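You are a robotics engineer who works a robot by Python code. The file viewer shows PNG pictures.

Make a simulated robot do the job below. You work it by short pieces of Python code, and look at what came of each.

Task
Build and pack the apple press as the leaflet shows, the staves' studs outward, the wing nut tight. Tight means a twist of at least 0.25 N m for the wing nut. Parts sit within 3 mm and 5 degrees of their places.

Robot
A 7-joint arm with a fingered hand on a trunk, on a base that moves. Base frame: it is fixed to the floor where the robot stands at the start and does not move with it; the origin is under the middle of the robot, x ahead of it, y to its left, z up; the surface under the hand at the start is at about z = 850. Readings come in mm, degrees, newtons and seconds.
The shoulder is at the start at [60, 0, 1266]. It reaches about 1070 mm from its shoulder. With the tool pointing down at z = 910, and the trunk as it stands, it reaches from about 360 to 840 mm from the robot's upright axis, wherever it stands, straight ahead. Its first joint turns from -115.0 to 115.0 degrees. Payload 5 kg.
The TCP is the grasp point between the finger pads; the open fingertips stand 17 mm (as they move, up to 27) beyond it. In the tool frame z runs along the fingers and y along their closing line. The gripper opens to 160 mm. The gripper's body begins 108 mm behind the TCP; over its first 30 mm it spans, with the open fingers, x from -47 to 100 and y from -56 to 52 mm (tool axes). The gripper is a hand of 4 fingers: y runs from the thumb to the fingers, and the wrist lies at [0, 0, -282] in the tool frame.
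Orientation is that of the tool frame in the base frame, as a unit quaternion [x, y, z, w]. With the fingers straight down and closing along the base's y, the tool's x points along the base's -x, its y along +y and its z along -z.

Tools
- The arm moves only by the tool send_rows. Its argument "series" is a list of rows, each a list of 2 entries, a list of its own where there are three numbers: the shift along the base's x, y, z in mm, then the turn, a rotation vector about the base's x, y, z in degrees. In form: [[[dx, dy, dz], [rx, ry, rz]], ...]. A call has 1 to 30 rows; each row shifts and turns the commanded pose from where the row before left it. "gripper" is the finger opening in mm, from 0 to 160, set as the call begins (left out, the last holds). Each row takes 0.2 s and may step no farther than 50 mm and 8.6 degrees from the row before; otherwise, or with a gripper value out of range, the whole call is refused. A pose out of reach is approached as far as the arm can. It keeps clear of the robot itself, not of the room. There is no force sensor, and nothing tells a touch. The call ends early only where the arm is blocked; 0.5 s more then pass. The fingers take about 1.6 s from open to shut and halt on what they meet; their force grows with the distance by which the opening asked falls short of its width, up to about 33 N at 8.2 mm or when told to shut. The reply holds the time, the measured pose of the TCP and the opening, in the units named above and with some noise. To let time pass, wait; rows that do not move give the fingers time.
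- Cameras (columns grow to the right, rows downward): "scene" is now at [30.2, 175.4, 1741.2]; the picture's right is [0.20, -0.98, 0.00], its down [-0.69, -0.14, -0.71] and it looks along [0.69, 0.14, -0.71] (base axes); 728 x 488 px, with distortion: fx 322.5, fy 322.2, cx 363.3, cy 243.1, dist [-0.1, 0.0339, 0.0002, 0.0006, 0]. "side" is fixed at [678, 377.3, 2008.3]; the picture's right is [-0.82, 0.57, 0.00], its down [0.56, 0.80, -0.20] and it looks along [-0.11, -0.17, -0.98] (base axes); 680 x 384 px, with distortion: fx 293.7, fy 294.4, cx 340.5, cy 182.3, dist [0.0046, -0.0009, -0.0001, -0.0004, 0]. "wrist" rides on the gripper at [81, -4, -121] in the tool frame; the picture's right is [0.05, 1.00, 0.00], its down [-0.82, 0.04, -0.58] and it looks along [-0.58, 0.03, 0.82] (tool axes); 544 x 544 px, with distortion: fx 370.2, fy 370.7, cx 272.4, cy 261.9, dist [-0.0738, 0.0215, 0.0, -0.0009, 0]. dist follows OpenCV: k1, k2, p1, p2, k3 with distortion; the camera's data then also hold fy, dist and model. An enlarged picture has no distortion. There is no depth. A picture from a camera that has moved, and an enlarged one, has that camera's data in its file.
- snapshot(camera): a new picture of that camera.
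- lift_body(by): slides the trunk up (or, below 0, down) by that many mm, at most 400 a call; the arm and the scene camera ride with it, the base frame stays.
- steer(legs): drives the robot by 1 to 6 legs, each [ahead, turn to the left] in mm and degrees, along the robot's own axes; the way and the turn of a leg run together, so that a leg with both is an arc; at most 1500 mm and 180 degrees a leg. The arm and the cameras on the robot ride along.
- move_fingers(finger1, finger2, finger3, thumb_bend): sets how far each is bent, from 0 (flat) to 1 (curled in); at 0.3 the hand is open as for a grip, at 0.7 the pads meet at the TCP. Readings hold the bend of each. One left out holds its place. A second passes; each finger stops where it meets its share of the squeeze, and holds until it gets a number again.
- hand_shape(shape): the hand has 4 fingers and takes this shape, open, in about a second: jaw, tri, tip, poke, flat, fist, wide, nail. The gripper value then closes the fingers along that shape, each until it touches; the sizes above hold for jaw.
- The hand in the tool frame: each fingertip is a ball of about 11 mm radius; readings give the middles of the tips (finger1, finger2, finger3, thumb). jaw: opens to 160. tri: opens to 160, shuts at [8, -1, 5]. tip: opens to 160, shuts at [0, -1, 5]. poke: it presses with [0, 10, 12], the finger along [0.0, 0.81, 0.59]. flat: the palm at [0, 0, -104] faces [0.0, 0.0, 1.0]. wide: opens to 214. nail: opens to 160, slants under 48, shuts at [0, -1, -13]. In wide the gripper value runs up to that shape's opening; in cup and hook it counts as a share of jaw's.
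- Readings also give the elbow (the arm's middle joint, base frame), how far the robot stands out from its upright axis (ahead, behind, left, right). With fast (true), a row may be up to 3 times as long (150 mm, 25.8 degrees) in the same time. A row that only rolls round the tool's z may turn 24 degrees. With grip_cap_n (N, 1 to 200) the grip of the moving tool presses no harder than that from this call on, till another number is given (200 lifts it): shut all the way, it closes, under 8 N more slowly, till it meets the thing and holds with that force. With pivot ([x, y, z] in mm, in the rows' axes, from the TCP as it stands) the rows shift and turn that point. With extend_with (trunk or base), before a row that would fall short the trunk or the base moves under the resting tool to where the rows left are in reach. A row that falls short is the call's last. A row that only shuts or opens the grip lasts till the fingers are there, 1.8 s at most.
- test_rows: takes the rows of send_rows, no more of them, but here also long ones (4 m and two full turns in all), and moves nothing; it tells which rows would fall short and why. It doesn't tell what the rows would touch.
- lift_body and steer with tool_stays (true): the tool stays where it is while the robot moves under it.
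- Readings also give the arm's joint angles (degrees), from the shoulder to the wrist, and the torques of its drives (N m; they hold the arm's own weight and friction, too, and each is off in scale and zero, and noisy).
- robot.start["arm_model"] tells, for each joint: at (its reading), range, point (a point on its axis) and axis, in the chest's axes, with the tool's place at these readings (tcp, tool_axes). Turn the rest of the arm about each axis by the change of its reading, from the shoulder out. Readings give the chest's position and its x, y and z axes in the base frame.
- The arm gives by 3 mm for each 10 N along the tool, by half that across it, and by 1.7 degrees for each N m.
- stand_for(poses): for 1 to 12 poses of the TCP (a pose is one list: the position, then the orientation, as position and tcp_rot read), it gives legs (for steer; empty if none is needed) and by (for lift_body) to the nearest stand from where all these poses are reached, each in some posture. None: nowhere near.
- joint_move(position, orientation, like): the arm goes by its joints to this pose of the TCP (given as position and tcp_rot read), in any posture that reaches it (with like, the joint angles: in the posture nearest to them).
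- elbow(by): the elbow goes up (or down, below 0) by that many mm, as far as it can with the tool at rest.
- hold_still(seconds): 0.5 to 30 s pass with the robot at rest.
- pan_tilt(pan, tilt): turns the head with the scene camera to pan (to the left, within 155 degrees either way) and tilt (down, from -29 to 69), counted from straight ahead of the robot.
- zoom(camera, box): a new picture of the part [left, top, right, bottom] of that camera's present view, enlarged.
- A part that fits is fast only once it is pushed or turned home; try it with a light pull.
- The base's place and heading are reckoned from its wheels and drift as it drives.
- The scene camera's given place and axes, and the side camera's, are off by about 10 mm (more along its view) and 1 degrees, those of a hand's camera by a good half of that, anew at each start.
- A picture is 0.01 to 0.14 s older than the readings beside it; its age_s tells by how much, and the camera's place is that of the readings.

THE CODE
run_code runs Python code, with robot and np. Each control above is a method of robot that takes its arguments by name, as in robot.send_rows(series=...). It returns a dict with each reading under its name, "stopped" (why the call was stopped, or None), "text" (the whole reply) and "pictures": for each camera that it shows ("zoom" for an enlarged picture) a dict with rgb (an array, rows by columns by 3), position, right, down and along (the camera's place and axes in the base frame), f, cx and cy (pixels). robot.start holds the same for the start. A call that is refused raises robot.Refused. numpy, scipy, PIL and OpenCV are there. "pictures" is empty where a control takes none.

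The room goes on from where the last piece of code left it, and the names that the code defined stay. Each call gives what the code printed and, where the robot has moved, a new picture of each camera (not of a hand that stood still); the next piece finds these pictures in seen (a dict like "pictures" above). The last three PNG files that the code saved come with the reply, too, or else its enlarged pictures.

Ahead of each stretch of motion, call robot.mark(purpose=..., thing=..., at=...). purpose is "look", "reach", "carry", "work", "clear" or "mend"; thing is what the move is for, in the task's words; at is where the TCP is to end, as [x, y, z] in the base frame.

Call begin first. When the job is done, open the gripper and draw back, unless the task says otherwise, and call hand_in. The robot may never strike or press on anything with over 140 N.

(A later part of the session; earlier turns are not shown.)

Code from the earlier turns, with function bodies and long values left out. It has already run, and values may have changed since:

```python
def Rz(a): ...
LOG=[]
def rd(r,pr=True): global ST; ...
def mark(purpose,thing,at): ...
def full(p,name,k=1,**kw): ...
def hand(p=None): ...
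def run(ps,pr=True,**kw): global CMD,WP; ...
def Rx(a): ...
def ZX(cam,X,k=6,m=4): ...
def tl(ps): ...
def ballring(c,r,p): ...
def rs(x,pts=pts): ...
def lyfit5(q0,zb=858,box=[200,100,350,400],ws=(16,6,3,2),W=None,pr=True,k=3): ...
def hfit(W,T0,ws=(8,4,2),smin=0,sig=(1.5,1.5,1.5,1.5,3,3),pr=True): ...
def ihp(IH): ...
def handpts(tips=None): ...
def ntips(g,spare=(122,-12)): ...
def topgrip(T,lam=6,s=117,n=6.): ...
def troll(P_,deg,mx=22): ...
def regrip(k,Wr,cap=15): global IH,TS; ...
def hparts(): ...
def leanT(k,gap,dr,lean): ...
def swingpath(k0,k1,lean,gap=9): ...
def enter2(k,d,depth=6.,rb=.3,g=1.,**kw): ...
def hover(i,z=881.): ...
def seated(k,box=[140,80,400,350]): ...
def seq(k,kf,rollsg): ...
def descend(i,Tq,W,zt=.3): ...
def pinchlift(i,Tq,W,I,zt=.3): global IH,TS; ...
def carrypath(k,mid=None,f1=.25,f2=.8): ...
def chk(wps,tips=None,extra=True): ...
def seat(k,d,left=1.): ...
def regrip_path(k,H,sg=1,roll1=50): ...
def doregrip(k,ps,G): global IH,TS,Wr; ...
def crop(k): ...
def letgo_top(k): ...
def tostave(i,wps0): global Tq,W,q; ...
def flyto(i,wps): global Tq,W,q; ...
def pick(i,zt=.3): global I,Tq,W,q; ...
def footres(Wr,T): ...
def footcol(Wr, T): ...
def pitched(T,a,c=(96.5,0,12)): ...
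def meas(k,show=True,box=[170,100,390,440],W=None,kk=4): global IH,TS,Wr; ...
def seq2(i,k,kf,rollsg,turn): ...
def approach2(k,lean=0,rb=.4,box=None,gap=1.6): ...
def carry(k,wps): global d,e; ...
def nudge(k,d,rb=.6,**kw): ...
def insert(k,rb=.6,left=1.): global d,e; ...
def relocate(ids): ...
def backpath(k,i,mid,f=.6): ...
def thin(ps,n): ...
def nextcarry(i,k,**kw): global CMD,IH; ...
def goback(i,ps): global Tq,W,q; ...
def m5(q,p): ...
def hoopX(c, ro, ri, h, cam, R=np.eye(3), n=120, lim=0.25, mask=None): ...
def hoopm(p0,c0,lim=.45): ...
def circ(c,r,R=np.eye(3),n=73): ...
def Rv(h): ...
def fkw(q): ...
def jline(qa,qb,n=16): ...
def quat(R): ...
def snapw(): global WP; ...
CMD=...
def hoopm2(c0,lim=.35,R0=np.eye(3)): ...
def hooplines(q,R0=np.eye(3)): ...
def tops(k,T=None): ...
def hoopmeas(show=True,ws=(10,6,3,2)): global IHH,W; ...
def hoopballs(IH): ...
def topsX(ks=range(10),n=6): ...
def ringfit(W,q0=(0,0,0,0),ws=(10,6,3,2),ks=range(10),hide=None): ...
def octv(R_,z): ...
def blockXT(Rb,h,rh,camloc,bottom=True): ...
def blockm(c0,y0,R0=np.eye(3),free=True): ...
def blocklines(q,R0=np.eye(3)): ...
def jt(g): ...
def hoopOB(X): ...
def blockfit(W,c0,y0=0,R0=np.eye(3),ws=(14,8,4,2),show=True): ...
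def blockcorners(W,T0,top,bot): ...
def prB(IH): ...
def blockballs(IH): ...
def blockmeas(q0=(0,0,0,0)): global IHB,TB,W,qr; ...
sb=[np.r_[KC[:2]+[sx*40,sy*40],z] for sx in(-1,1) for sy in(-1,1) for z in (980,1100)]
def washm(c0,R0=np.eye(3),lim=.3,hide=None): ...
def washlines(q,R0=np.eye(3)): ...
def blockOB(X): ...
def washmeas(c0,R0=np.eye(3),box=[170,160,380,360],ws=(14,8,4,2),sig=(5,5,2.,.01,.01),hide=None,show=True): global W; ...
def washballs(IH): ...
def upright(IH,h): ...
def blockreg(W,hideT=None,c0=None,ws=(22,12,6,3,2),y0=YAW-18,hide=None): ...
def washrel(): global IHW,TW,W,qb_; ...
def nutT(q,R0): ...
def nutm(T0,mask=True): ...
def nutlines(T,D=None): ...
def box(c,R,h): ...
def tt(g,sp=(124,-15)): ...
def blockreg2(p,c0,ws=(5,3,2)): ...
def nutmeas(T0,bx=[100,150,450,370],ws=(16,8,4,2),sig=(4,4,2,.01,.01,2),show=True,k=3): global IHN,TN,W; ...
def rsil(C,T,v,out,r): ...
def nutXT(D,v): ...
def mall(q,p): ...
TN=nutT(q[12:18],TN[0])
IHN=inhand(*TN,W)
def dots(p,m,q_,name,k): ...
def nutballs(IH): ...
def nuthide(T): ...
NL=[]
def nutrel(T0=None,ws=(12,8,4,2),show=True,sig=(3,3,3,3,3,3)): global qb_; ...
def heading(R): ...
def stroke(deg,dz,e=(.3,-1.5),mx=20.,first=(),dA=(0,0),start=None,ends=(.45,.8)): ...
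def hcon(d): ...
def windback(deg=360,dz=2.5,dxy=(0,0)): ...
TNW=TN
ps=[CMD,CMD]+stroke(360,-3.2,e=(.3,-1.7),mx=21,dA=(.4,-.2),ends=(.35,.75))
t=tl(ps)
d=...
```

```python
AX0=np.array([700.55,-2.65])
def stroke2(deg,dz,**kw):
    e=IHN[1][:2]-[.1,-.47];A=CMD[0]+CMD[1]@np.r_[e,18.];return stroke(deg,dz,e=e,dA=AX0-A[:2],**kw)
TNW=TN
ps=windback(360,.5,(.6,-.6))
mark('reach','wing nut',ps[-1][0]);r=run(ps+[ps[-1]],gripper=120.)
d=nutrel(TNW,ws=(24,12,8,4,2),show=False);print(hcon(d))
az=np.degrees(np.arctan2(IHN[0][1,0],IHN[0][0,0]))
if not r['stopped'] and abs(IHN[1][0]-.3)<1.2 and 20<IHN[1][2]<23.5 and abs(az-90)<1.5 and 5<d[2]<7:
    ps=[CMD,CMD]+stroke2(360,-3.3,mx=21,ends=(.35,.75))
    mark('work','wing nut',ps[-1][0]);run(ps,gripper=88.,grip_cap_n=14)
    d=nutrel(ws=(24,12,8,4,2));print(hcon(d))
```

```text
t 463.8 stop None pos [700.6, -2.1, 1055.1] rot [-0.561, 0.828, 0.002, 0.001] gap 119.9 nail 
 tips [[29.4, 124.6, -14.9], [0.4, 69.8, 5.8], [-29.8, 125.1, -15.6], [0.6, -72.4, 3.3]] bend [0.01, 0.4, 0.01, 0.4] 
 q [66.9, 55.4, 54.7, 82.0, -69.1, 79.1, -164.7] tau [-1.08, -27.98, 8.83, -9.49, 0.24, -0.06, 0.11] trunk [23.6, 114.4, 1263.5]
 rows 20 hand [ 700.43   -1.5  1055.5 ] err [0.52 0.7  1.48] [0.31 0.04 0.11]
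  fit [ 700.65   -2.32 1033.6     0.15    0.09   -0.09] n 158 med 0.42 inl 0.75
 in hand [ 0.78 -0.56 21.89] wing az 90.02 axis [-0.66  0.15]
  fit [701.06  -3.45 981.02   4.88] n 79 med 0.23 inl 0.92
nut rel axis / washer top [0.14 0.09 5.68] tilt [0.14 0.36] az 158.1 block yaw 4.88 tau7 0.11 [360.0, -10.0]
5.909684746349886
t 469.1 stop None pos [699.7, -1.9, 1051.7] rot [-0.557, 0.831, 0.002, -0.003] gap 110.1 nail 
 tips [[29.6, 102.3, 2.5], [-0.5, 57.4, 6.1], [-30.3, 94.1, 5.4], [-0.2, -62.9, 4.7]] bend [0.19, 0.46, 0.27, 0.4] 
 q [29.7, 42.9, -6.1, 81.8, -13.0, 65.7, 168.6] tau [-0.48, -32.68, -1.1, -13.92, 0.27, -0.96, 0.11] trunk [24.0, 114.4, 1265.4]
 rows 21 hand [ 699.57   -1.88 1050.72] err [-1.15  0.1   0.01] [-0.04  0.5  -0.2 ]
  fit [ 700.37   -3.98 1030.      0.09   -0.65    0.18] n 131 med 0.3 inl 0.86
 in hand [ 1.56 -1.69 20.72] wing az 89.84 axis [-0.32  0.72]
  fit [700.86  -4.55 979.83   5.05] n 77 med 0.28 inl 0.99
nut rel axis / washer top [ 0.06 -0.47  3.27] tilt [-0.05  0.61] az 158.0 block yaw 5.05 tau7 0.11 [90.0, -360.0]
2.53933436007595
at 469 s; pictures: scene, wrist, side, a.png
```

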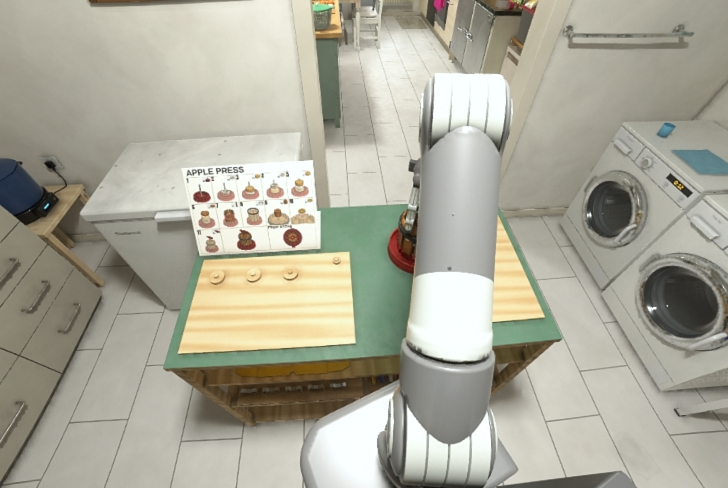

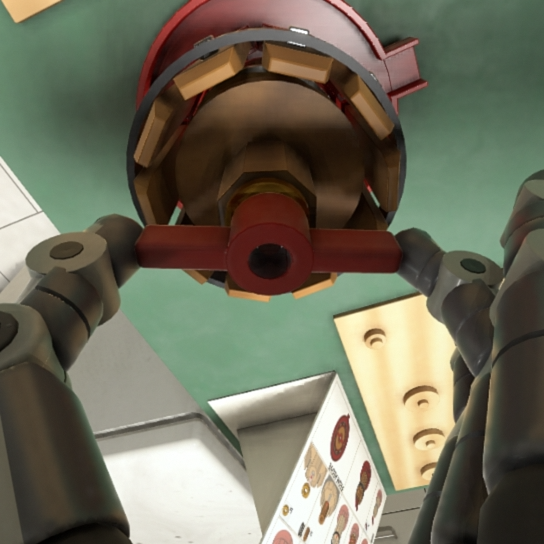

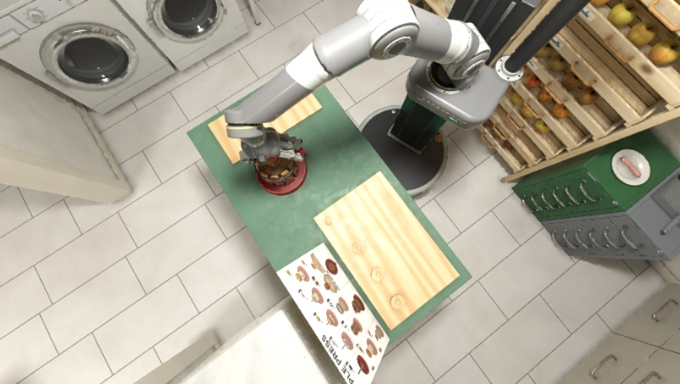

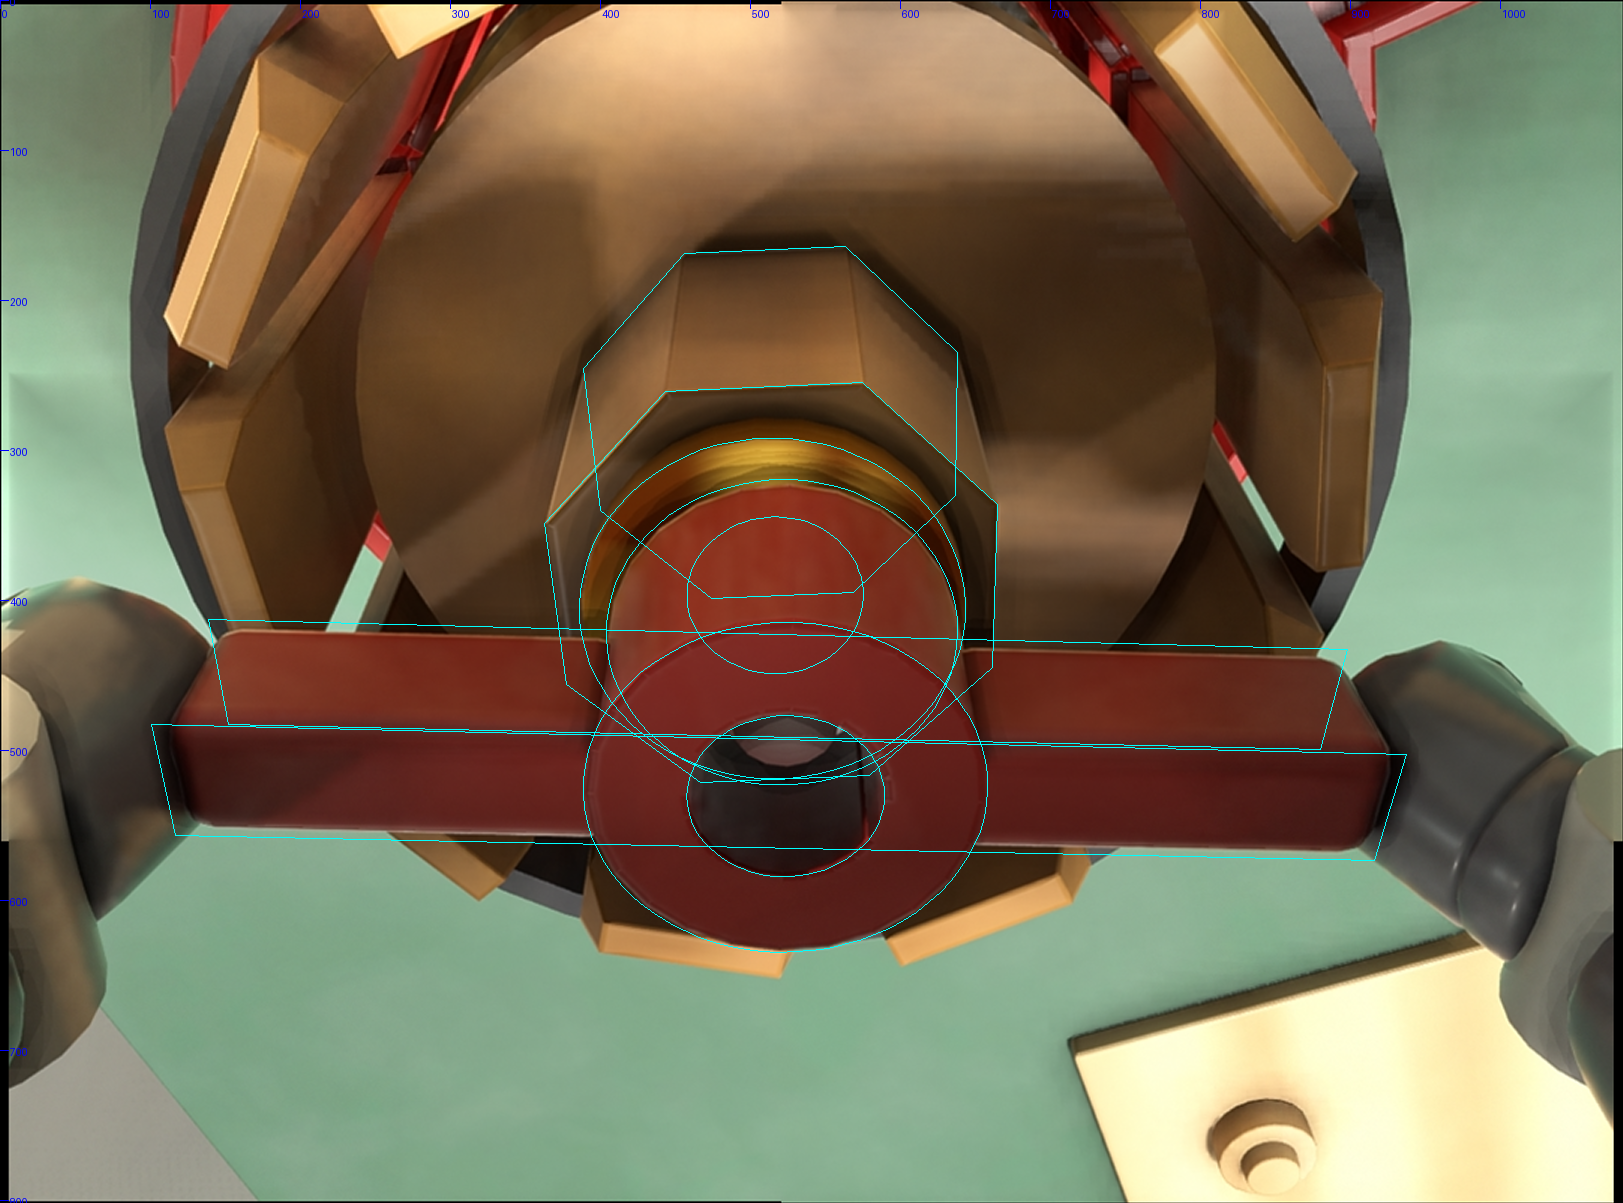

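```python
TNW=TN
ps=windback(360,.3,(-.5,-.1))
mark('reach','wing nut',ps[-1][0]);r=run(ps+[ps[-1]],gripper=120.)
d=nutrel(TNW,ws=(24,12,8,4,2));print(hcon(d))
s_=robot.snapshot(camera='wrist');print(list(s_.keys()));print(s_['text'][:600])
print([s['joint torques'][6] for s in LOG[-40:]])
```

```text
t 473.9 stop None pos [700.9, -1.0, 1052.9] rot [-0.564, 0.826, 0.0, 0.001] gap 119.6 nail 
 tips [[30.3, 124.6, -15.6], [-0.1, 69.8, 5.9], [-30.1, 124.8, -15.2], [0.6, -71.8, 4.6]] bend [0.01, 0.4, 0.01, 0.4] 
 q [66.4, 55.1, 53.8, 82.3, -68.3, 78.1, -164.9] tau [-1.33, -27.15, 8.62, -9.44, 0.28, -0.1, 0.06] trunk [23.4, 114.4, 1265.2]
 rows 20 hand [ 700.27    0.36 1053.02] err [0.05 2.44 2.01] [ 0.23 -0.04  0.64]
  fit [ 700.69   -1.36 1030.4     0.53    0.12    0.06] n 152 med 0.36 inl 0.77
 in hand [ 1.54 -1.03 22.62] wing az 90.62 axis [-0.33  0.02]
  fit [701.07  -2.55 980.73   4.97] n 72 med 0.27 inl 0.93
nut rel axis / washer top [0.16 0.14 2.77] tilt [0.07 0.08] az 158.0 block yaw 4.97 tau7 0.06 [360.0, -10.0]
3.1004031601342983
['stopped', 'text', 'taken', 'pictures']
taken
[-0.06, -0.08, 0.01, 0.01, 0.09, 0.09, -0.04, 0.07, 0.1, 0.05, 0.0, 0.07, 0.03, 0.04, 0.09, 0.1, 0.02, 0.03, 0.0, 0.06, 0.1, 0.06, -0.03, 0.09, 0.11, -0.01, 0.09, 0.03, 0.05, -0.01, 0.08, 0.04, -0.03, 0.07, 0.05, 0.01, 0.03, 0.11, 0.11, 0.06]
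at 474 s; pictures: scene, wrist, side, a.png
```

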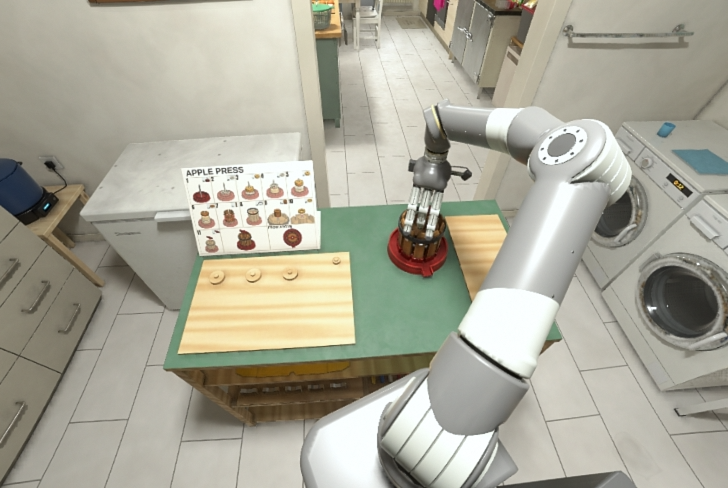

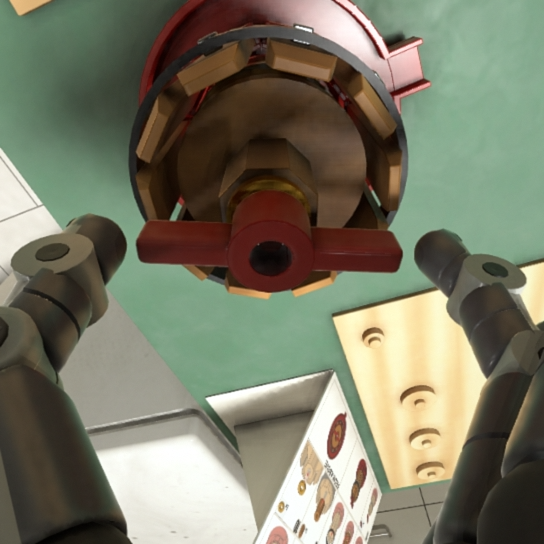

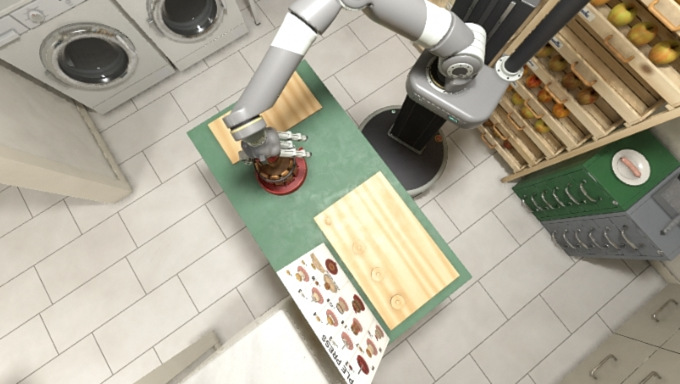

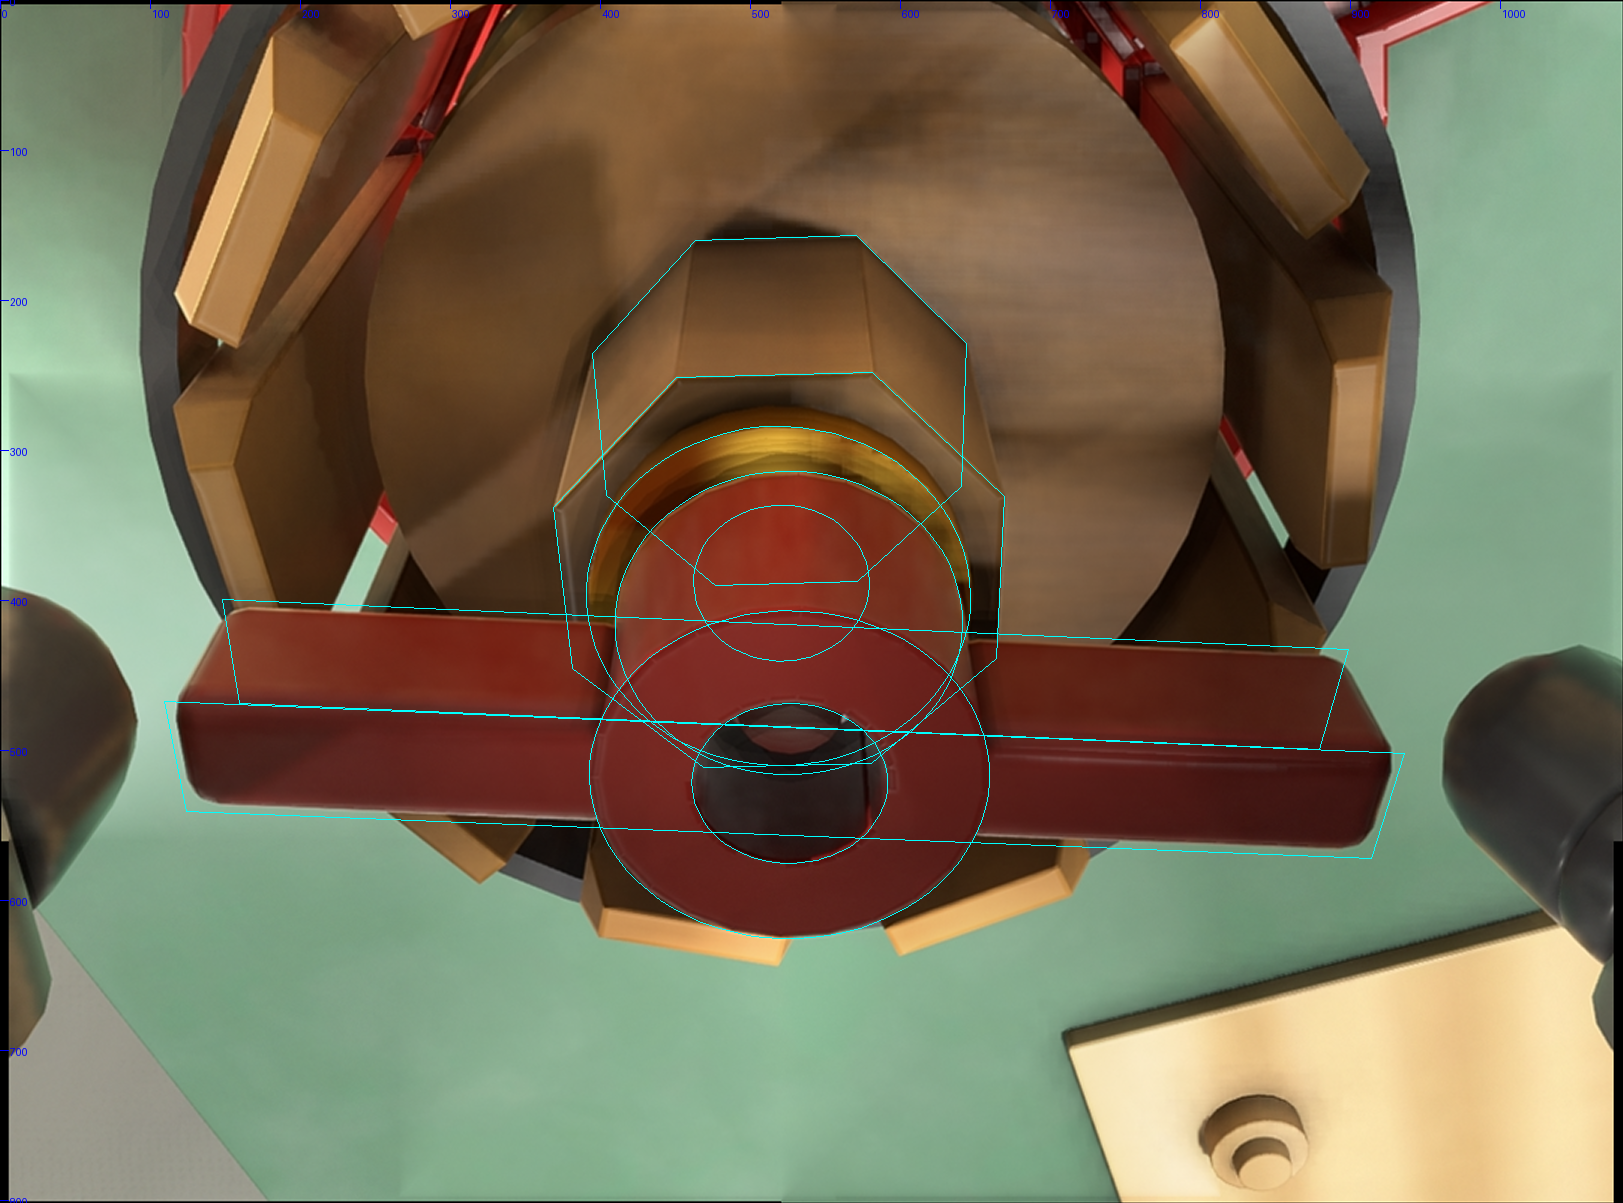

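```python
tg=(CMD[0]+CMD[1]@[1.3,.2,.4],Rv(247.5))
mark('reach','wing nut',tg[0]);run([tg,tg,tg],gripper=88.,grip_cap_n=12)
d=nutrel(TN,ws=(14,8,4,2),show=False)
if abs(IHN[1][0]-.3)<1.3:
    ps=stroke2(270,-2.5,mx=21,ends=(.35,.75))
    mark('work','wing nut',ps[-1][0]);run(ps)
    d=nutrel(ws=(24,12,8,4,2));print(hcon(d))
    S=ZX('scene',sb);full(S,'b.png',2)
```

```text
t 475.0 stop None pos [697.6, -1.9, 1051.2] rot [-0.557, 0.83, 0.001, 0.0] gap 98.1 nail 
 tips [[30.1, 118.9, -10.5], [0.1, 57.4, 5.6], [-29.5, 119.0, -9.9], [-0.1, -65.5, 4.7]] bend [0.06, 0.47, 0.07, 0.44] 
 q [66.6, 55.0, 53.7, 82.7, -68.1, 77.9, -164.0] tau [-0.9, -28.28, 8.76, -10.64, -0.12, -0.42, -0.05] trunk [23.2, 114.4, 1265.1]
 rows 3 hand [ 698.41   -1.65 1051.33] err [-1.14  1.57  0.71] [0.24 0.21 0.19]
  fit [ 701.14   -2.98 1029.92   -0.24    0.08   -0.2 ] n 137 med 0.4 inl 0.82
 in hand [ 0.25 -3.14 21.4 ] wing az 89.88 axis [-0.5   0.27]
  fit [701.63  -3.61 979.6    4.86] n 72 med 0.27 inl 0.86
nut rel axis / washer top [ 0.06 -0.42  3.42] tilt [0.15 0.33] az 157.8 block yaw 4.86 tau7 -0.05 [360.0, -10.0]
t 478.6 stop None pos [699.8, -7.0, 1048.8] rot [0.981, -0.196, 0.0, 0.006] gap 107.8 nail 
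 tips [[30.4, 95.7, 3.9], [0.4, 55.9, 6.6], [-29.8, 98.3, 3.2], [-0.1, -65.5, 4.7]] bend [0.27, 0.47, 0.24, 0.4] 
 q [43.1, 43.2, 13.6, 82.6, -29.7, 65.2, 90.0] tau [-1.6, -29.24, 2.68, -10.13, 0.8, 0.61, 0.04] trunk [24.3, 113.9, 1264.8]
 rows 15 hand [ 698.8    -5.73 1048.54] err [-0.59 -0.66  0.42] [-0.63  0.17 -0.  ]
  fit [ 700.57   -2.75 1028.34    0.38    0.06    0.  ] n 132 med 0.4 inl 0.88
 in hand [ 0.47 -3.65 20.16] wing az 89.87 axis [-0.3   0.59]
  fit [700.34  -3.71 979.93   4.73] n 70 med 0.18 inl 0.89
nut rel axis / washer top [ 0.78 -0.09  1.51] tilt [-0.34  0.2 ] az -112.4 block yaw 4.73 tau7 0.04 [180.0, -280.0]
0.18707125999414842
at 479 s; pictures: scene, wrist, side, a.png, b.png
```

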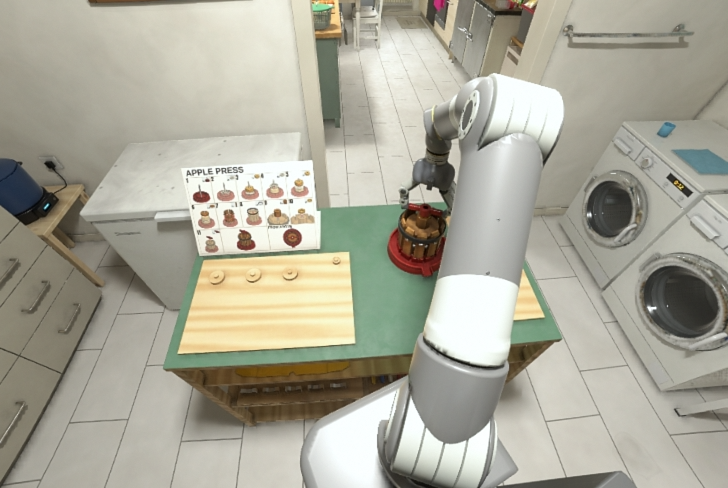

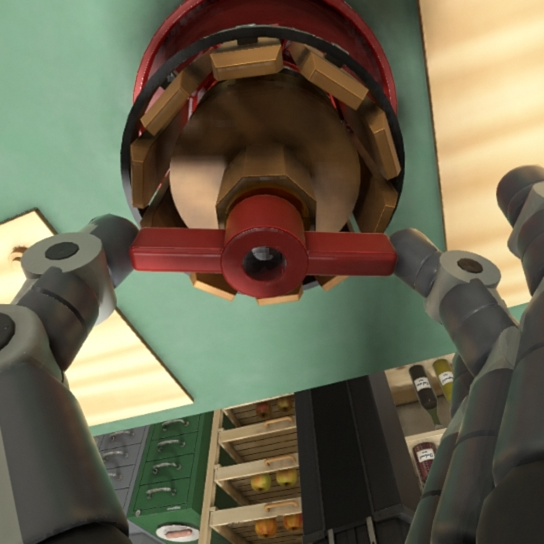

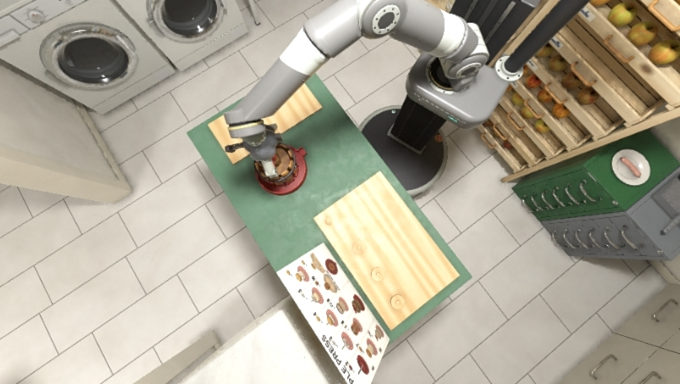

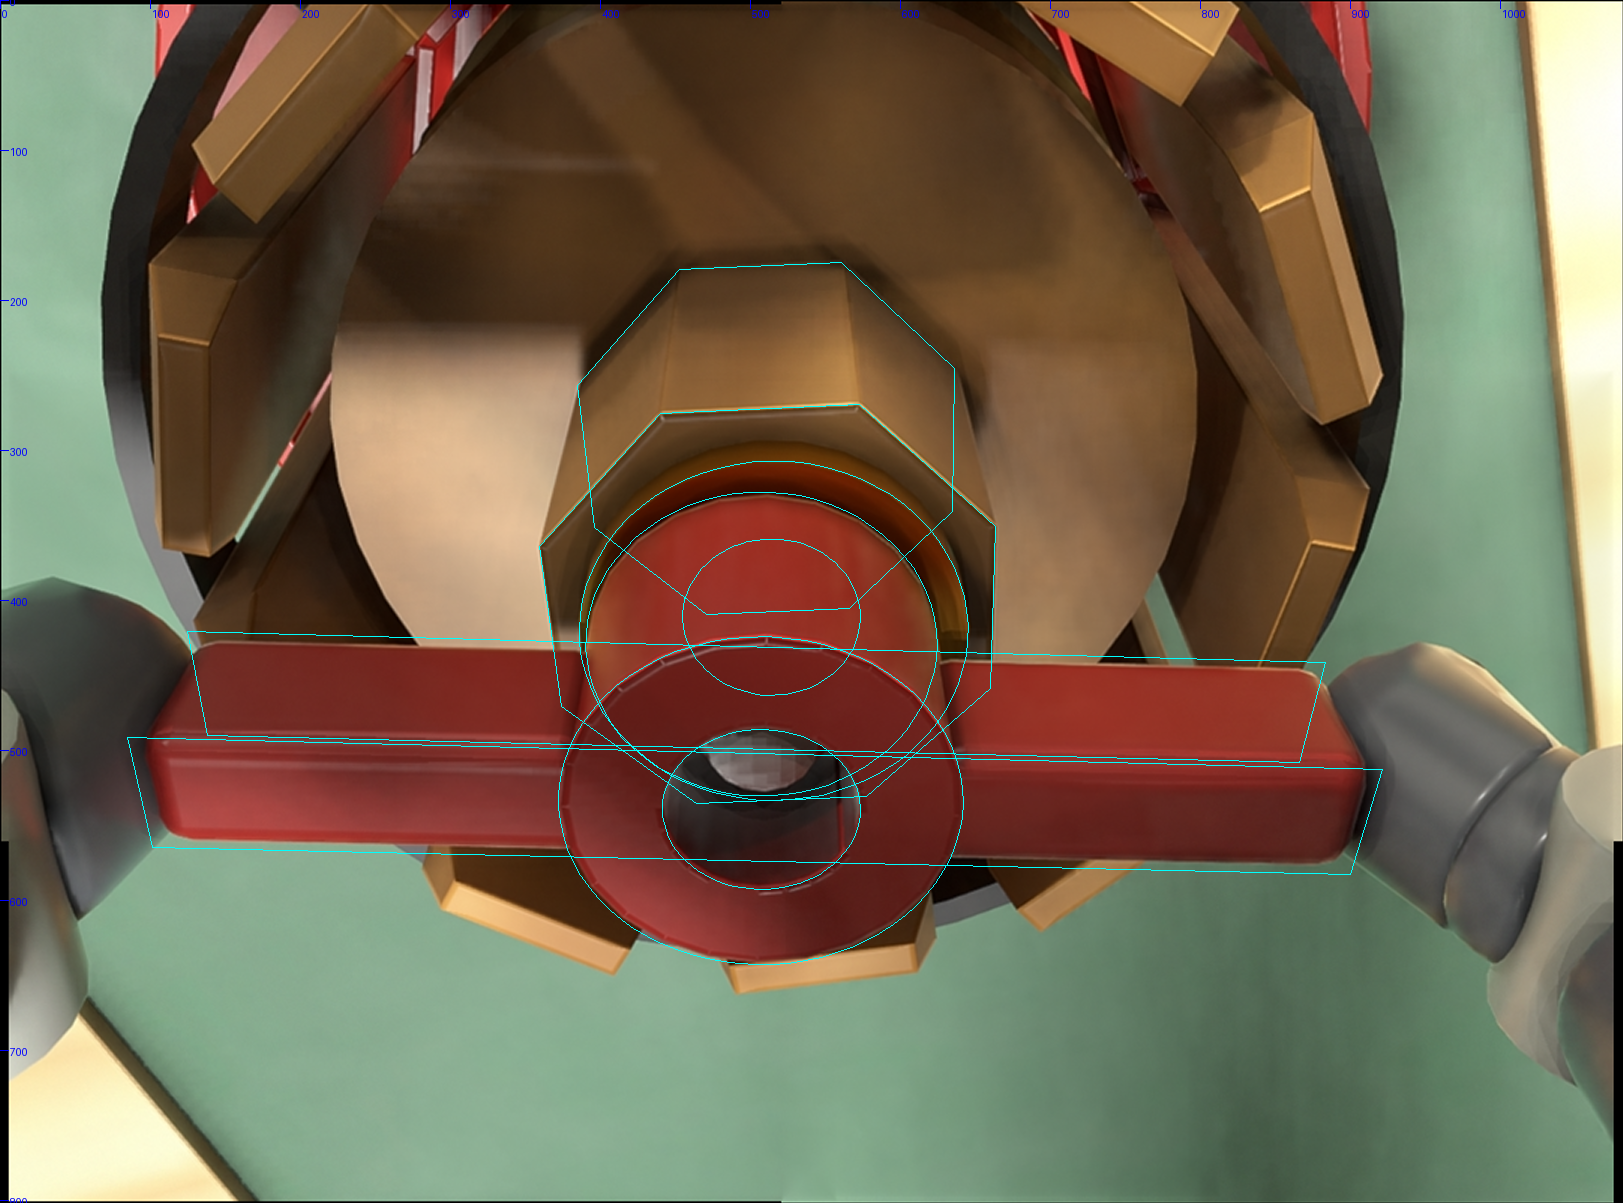

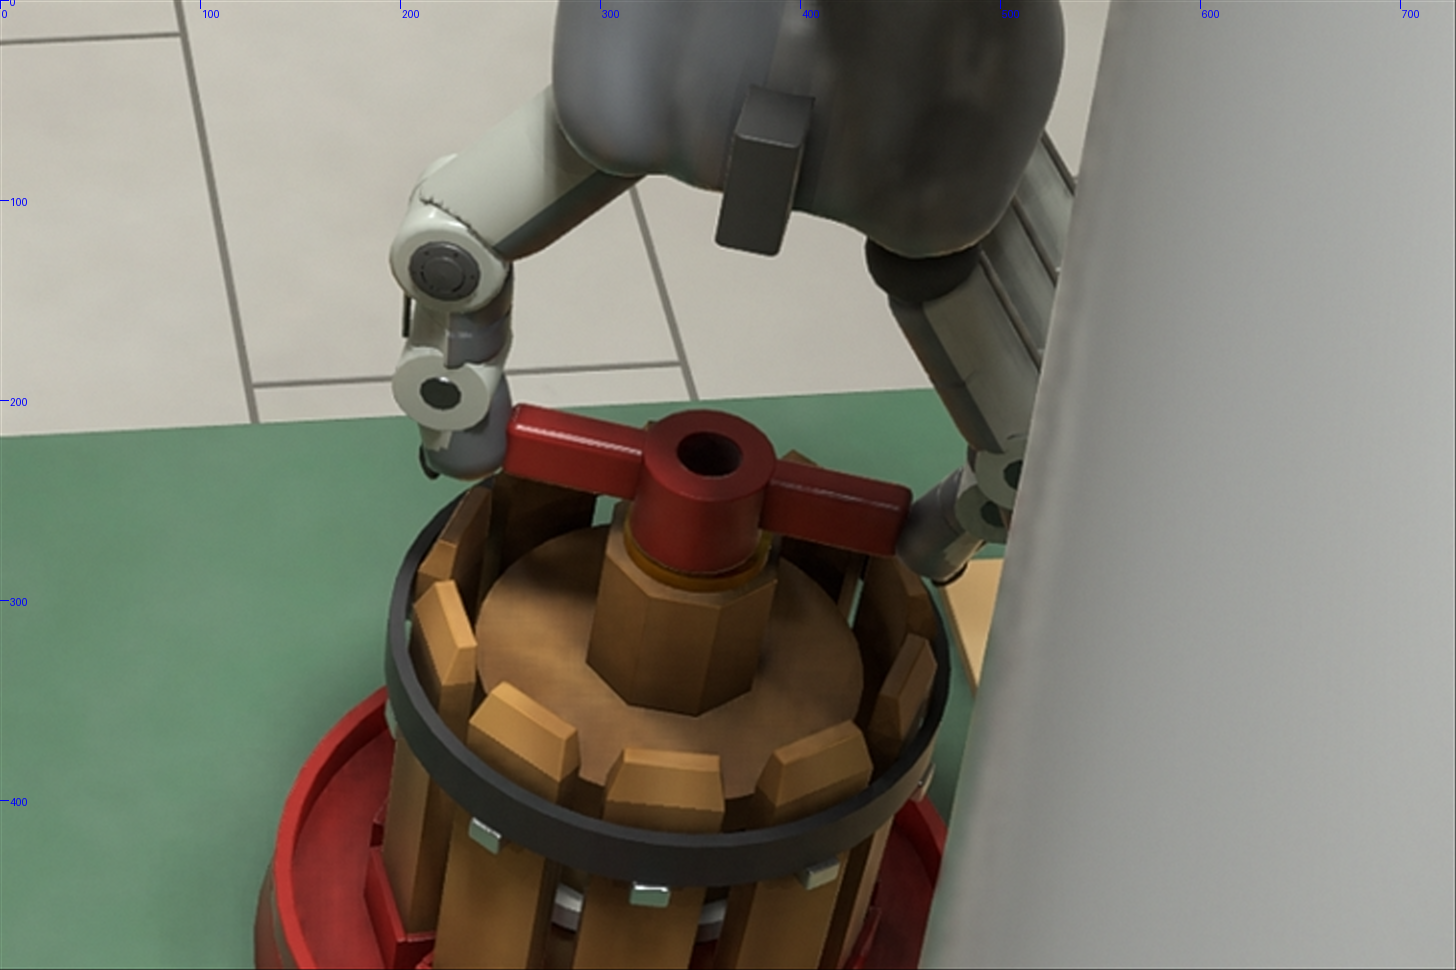

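```python
EN=np.array([.3,-2.9,18.]);TOT=[270.];TL=[]
def step(deg):
    p0,R0=CMD;A=p0+R0@EN;R=Rv(heading(R0)-deg);r=run([(A-[0,0,3*deg/360]-R@EN,R)],pr=False);TOT[0]+=deg
    t7=ST['joint torques'][6];lag=(heading(hand()[1])-heading(CMD[1])+180)%360-180;TL.append((TOT[0],t7))
    print('%.1f t %.1f tau7 %.2f lag %.2f q7 %.1f gap %.1f'%(TOT[0],ST['time'],t7,lag,ST['joint angles'][6],ST['finger_gap']),ST['fingertips'][1],ST['fingertips'][3],r['stopped']);return t7,r['stopped']
mark('work','wing nut',CMD[0]-[0,0,.75])
while TOT[0]<400:
    t7,stp=step(10 if TOT[0]<305 else 5)
    if stp or abs(t7-.05)>.14: break
d=nutrel(ws=(24,12,8,4,2));print(hcon(d))
```

```text
280.0 t 479.1 tau7 0.06 lag 0.35 q7 97.9 gap 107.8 [0.4, 55.9, 6.6] [-0.1, -65.5, 4.7] None
290.0 t 479.6 tau7 0.05 lag 0.09 q7 107.3 gap 107.9 [0.7, 57.1, 5.7] [-0.1, -65.5, 4.7] None
300.0 t 480.1 tau7 0.09 lag 0.15 q7 116.1 gap 107.9 [0.7, 57.1, 5.7] [-0.1, -65.5, 4.7] None
310.0 t 480.6 tau7 -0.03 lag 0.08 q7 124.9 gap 107.9 [0.7, 57.1, 5.7] [-0.1, -65.5, 4.7] None
315.0 t 481.2 tau7 0.01 lag 0.35 q7 129.9 gap 107.9 [0.7, 57.1, 5.7] [-0.1, -65.5, 4.7] None
320.0 t 481.8 tau7 0.09 lag 0.04 q7 134.3 gap 107.8 [0.7, 57.1, 5.7] [-0.1, -65.5, 4.7] None
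325.0 t 482.5 tau7 0.01 lag -0.11 q7 138.7 gap 107.8 [0.7, 57.1, 5.7] [-0.1, -65.5, 4.7] None
330.0 t 483.2 tau7 0.09 lag 0.46 q7 142.4 gap 107.8 [0.7, 57.1, 5.7] [-0.1, -65.5, 4.7] None
335.0 t 483.7 tau7 0.10 lag -0.01 q7 147.2 gap 107.8 [0.7, 57.1, 5.7] [-0.1, -65.5, 4.7] None
340.0 t 484.2 tau7 0.07 lag 0.45 q7 151.2 gap 107.8 [0.7, 57.1, 5.7] [-0.1, -65.5, 4.7] None
345.0 t 484.7 tau7 0.12 lag 0.05 q7 155.6 gap 107.8 [0.1, 55.4, 5.8] [-0.1, -65.5, 4.7] None
350.0 t 485.2 tau7 0.11 lag 0.50 q7 159.5 gap 107.8 [0.1, 55.4, 5.8] [-0.1, -65.5, 4.7] None
355.0 t 485.7 tau7 0.11 lag 0.08 q7 164.2 gap 107.4 [0.1, 55.4, 5.8] [-0.1, -65.5, 4.7] None
360.0 t 486.7 tau7 0.01 lag 0.39 q7 166.8 gap 107.6 [0.1, 55.4, 5.8] [-0.1, -65.5, 4.7] None
365.0 t 487.4 tau7 0.03 lag 0.23 q7 169.2 gap 107.5 [0.1, 55.4, 5.8] [-0.1, -65.5, 4.7] None
370.0 t 487.9 tau7 0.07 lag 0.42 q7 171.5 gap 107.5 [0.1, 55.4, 5.8] [0.3, -65.7, 5.2] None
375.0 t 488.4 tau7 0.12 lag 0.13 q7 172.4 gap 107.5 [0.1, 55.4, 5.8] [0.3, -65.7, 5.2] None
380.0 t 489.0 tau7 0.15 lag 0.27 q7 171.9 gap 107.4 [0.1, 55.4, 5.8] [0.3, -65.7, 5.2] None
385.0 t 489.8 tau7 0.20 lag 0.50 q7 172.2 gap 107.3 [0.1, 55.4, 5.8] [0.3, -65.7, 5.2] None
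  fit [ 700.9    -3.76 1027.61   -0.23    0.37    0.32] n 137 med 0.31 inl 0.75
 in hand [ 0.88 -4.04 20.88] wing az 89.55 axis [-0.73  0.51]
  fit [701.4   -4.73 981.45   4.38] n 69 med 0.18 inl 1.0
nut rel axis / washer top [ 0.05 -0.08 -0.74] tilt [0.16 0.81] az 133.5 block yaw 4.38 tau7 0.2 [60.0, -360.0]
-0.7713454396597575
at 490 s; pictures: scene, wrist, side, a.png
```

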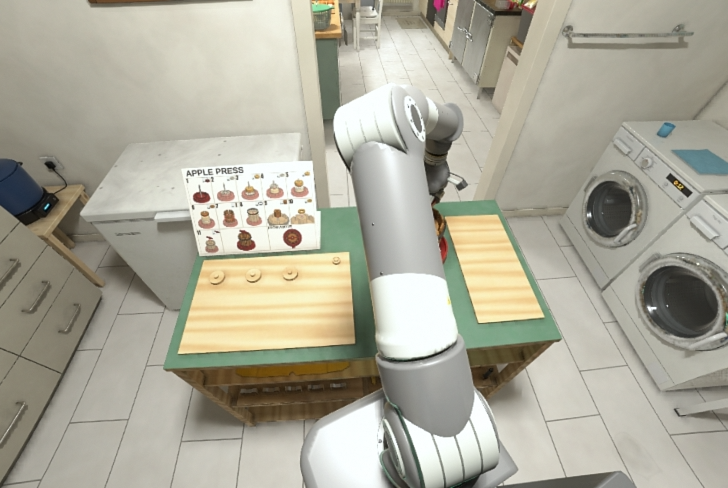

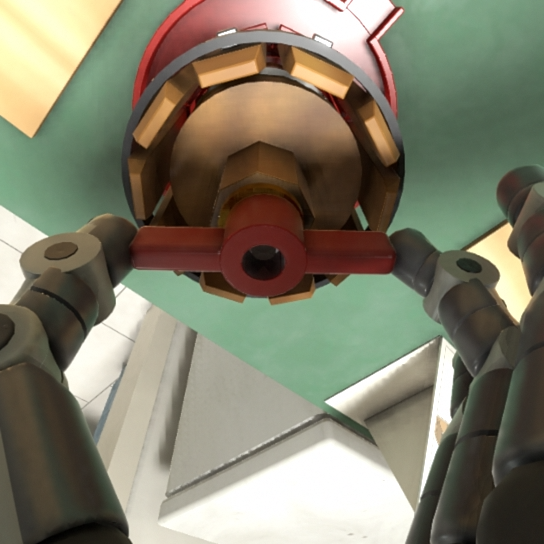

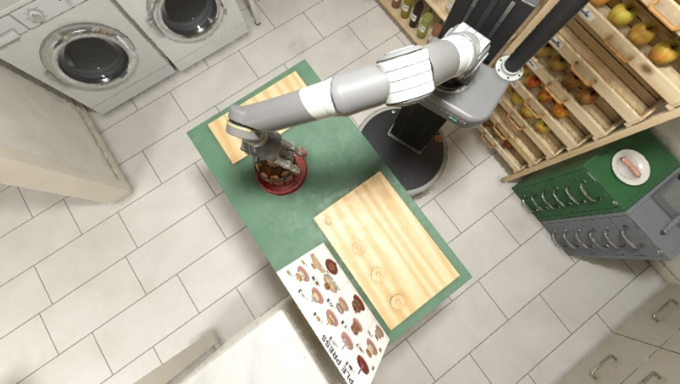

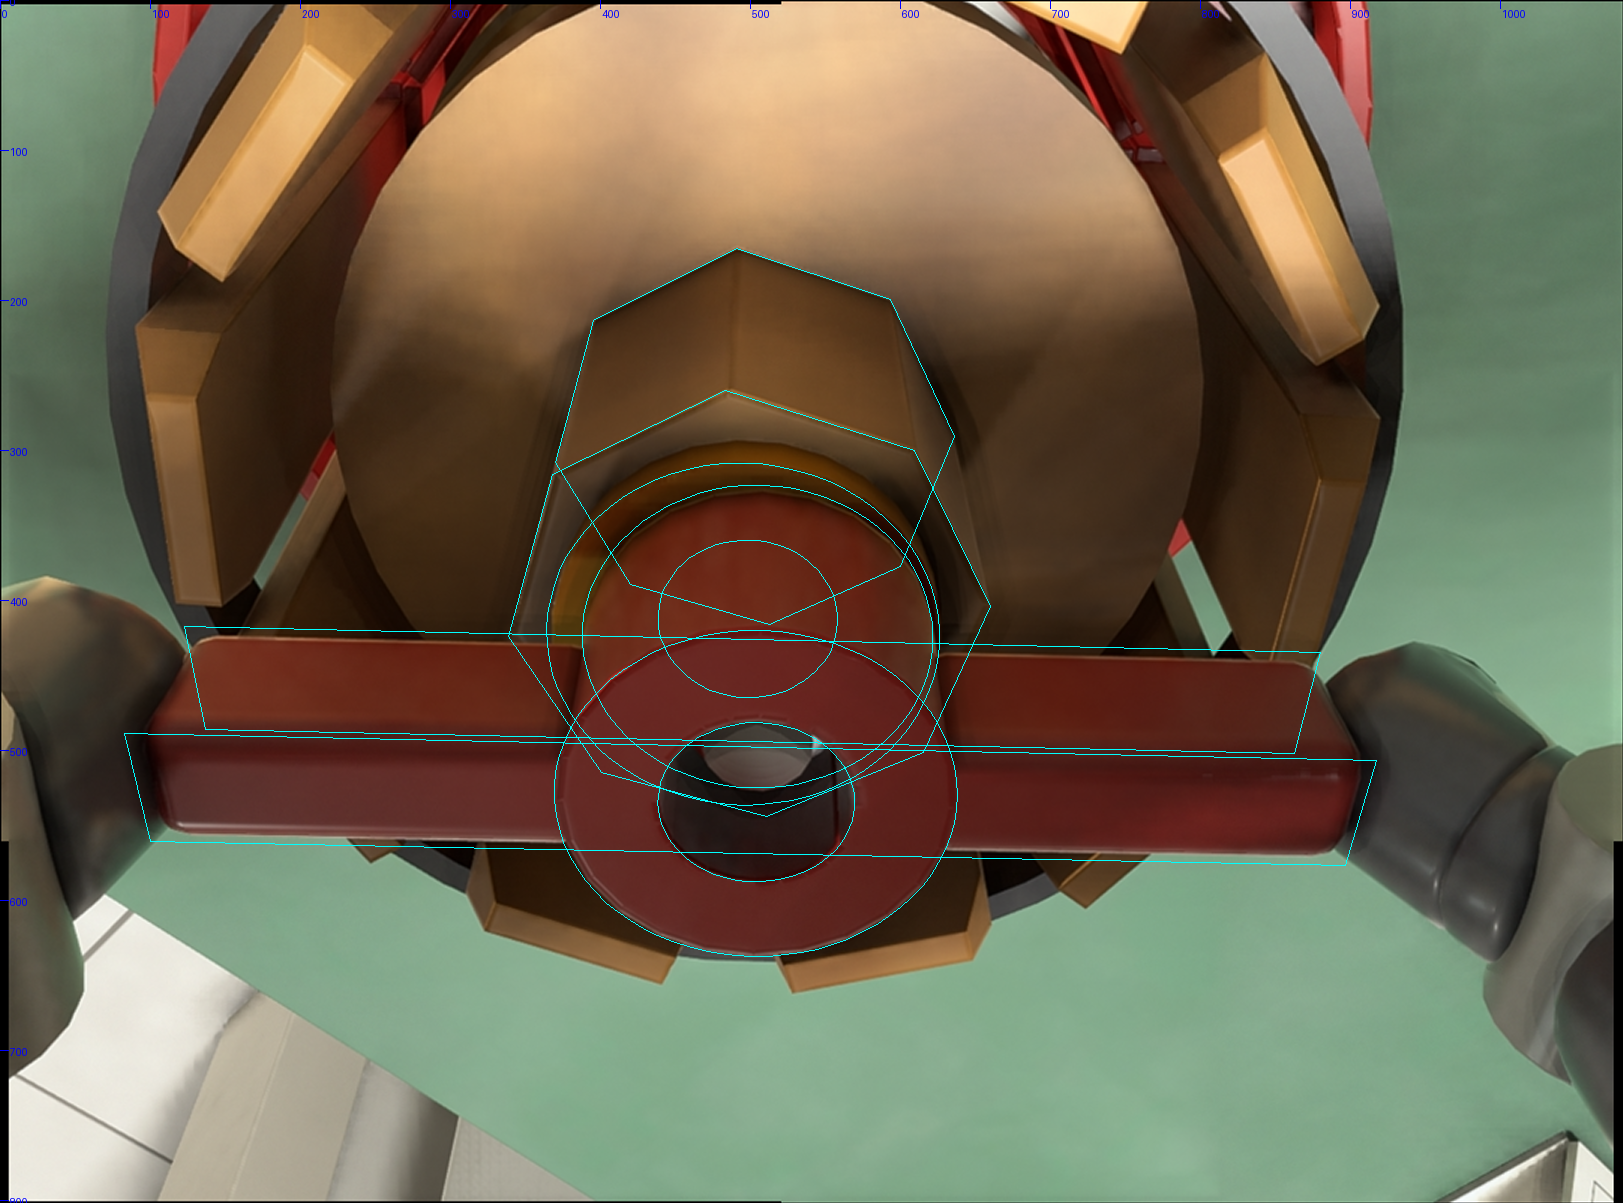

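```python
TNW=TN
R2=Rv(heading(CMD[1])+180.5);p2_=AX0+[0,0]-(R2@[.2,-1.2,0])[:2]
ps=windback(180.5,-.3,p2_-CMD[0][:2]);t=tl(ps);print(t[:40],CMD[0],ps[-1][0])
mark('reach','wing nut',ps[-1][0]);r=run(ps+[ps[-1]],gripper=120.)
TNW=(TNW[0]@Rz(180),TNW[1])
d=nutrel(TNW,ws=(30,16,8,4,2));print(hcon(d))
```

```text
every row is in reach
fingertips at the  [ 699.03   -0.16 1047.16] [ 701.22   -3.66 1046.86]
t 494.4 stop None pos [701.2, -1.9, 1049.3] rot [0.931, 0.366, 0.002, 0.002] gap 120.0 nail 
 tips [[29.8, 121.9, -13.2], [0.0, 69.2, 6.1], [-29.7, 124.7, -15.2], [0.3, -72.3, 4.0]] bend [0.02, 0.4, 0.02, 0.4] 
 q [32.6, 42.6, -1.9, 82.5, -15.9, 64.1, 16.1] tau [-0.18, -30.14, -0.47, -11.92, 0.23, -0.22, 0.0] trunk [23.5, 114.1, 1264.7]
 rows 12 hand [ 701.67   -2.07 1048.84] err [0.45 1.59 1.98] [-0.15 -0.23  0.09]
  fit [ 700.58   -3.7  1026.83    1.23   -0.58    0.44] n 155 med 0.44 inl 0.75
 in hand [-1.93  0.34 22.01] wing az 89.2 axis [-0.53  0.29]
  fit [700.92  -4.77 980.56   4.53] n 67 med 0.17 inl 1.0
nut rel axis / washer top [ 0.21  0.03 -0.62] tilt [-0.42 -0.42] az -46.1 block yaw 4.53 tau7 0.0 [240.0, -210.0]
-0.9212377414388115
at 494 s; pictures: scene, wrist, side, a.png
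```

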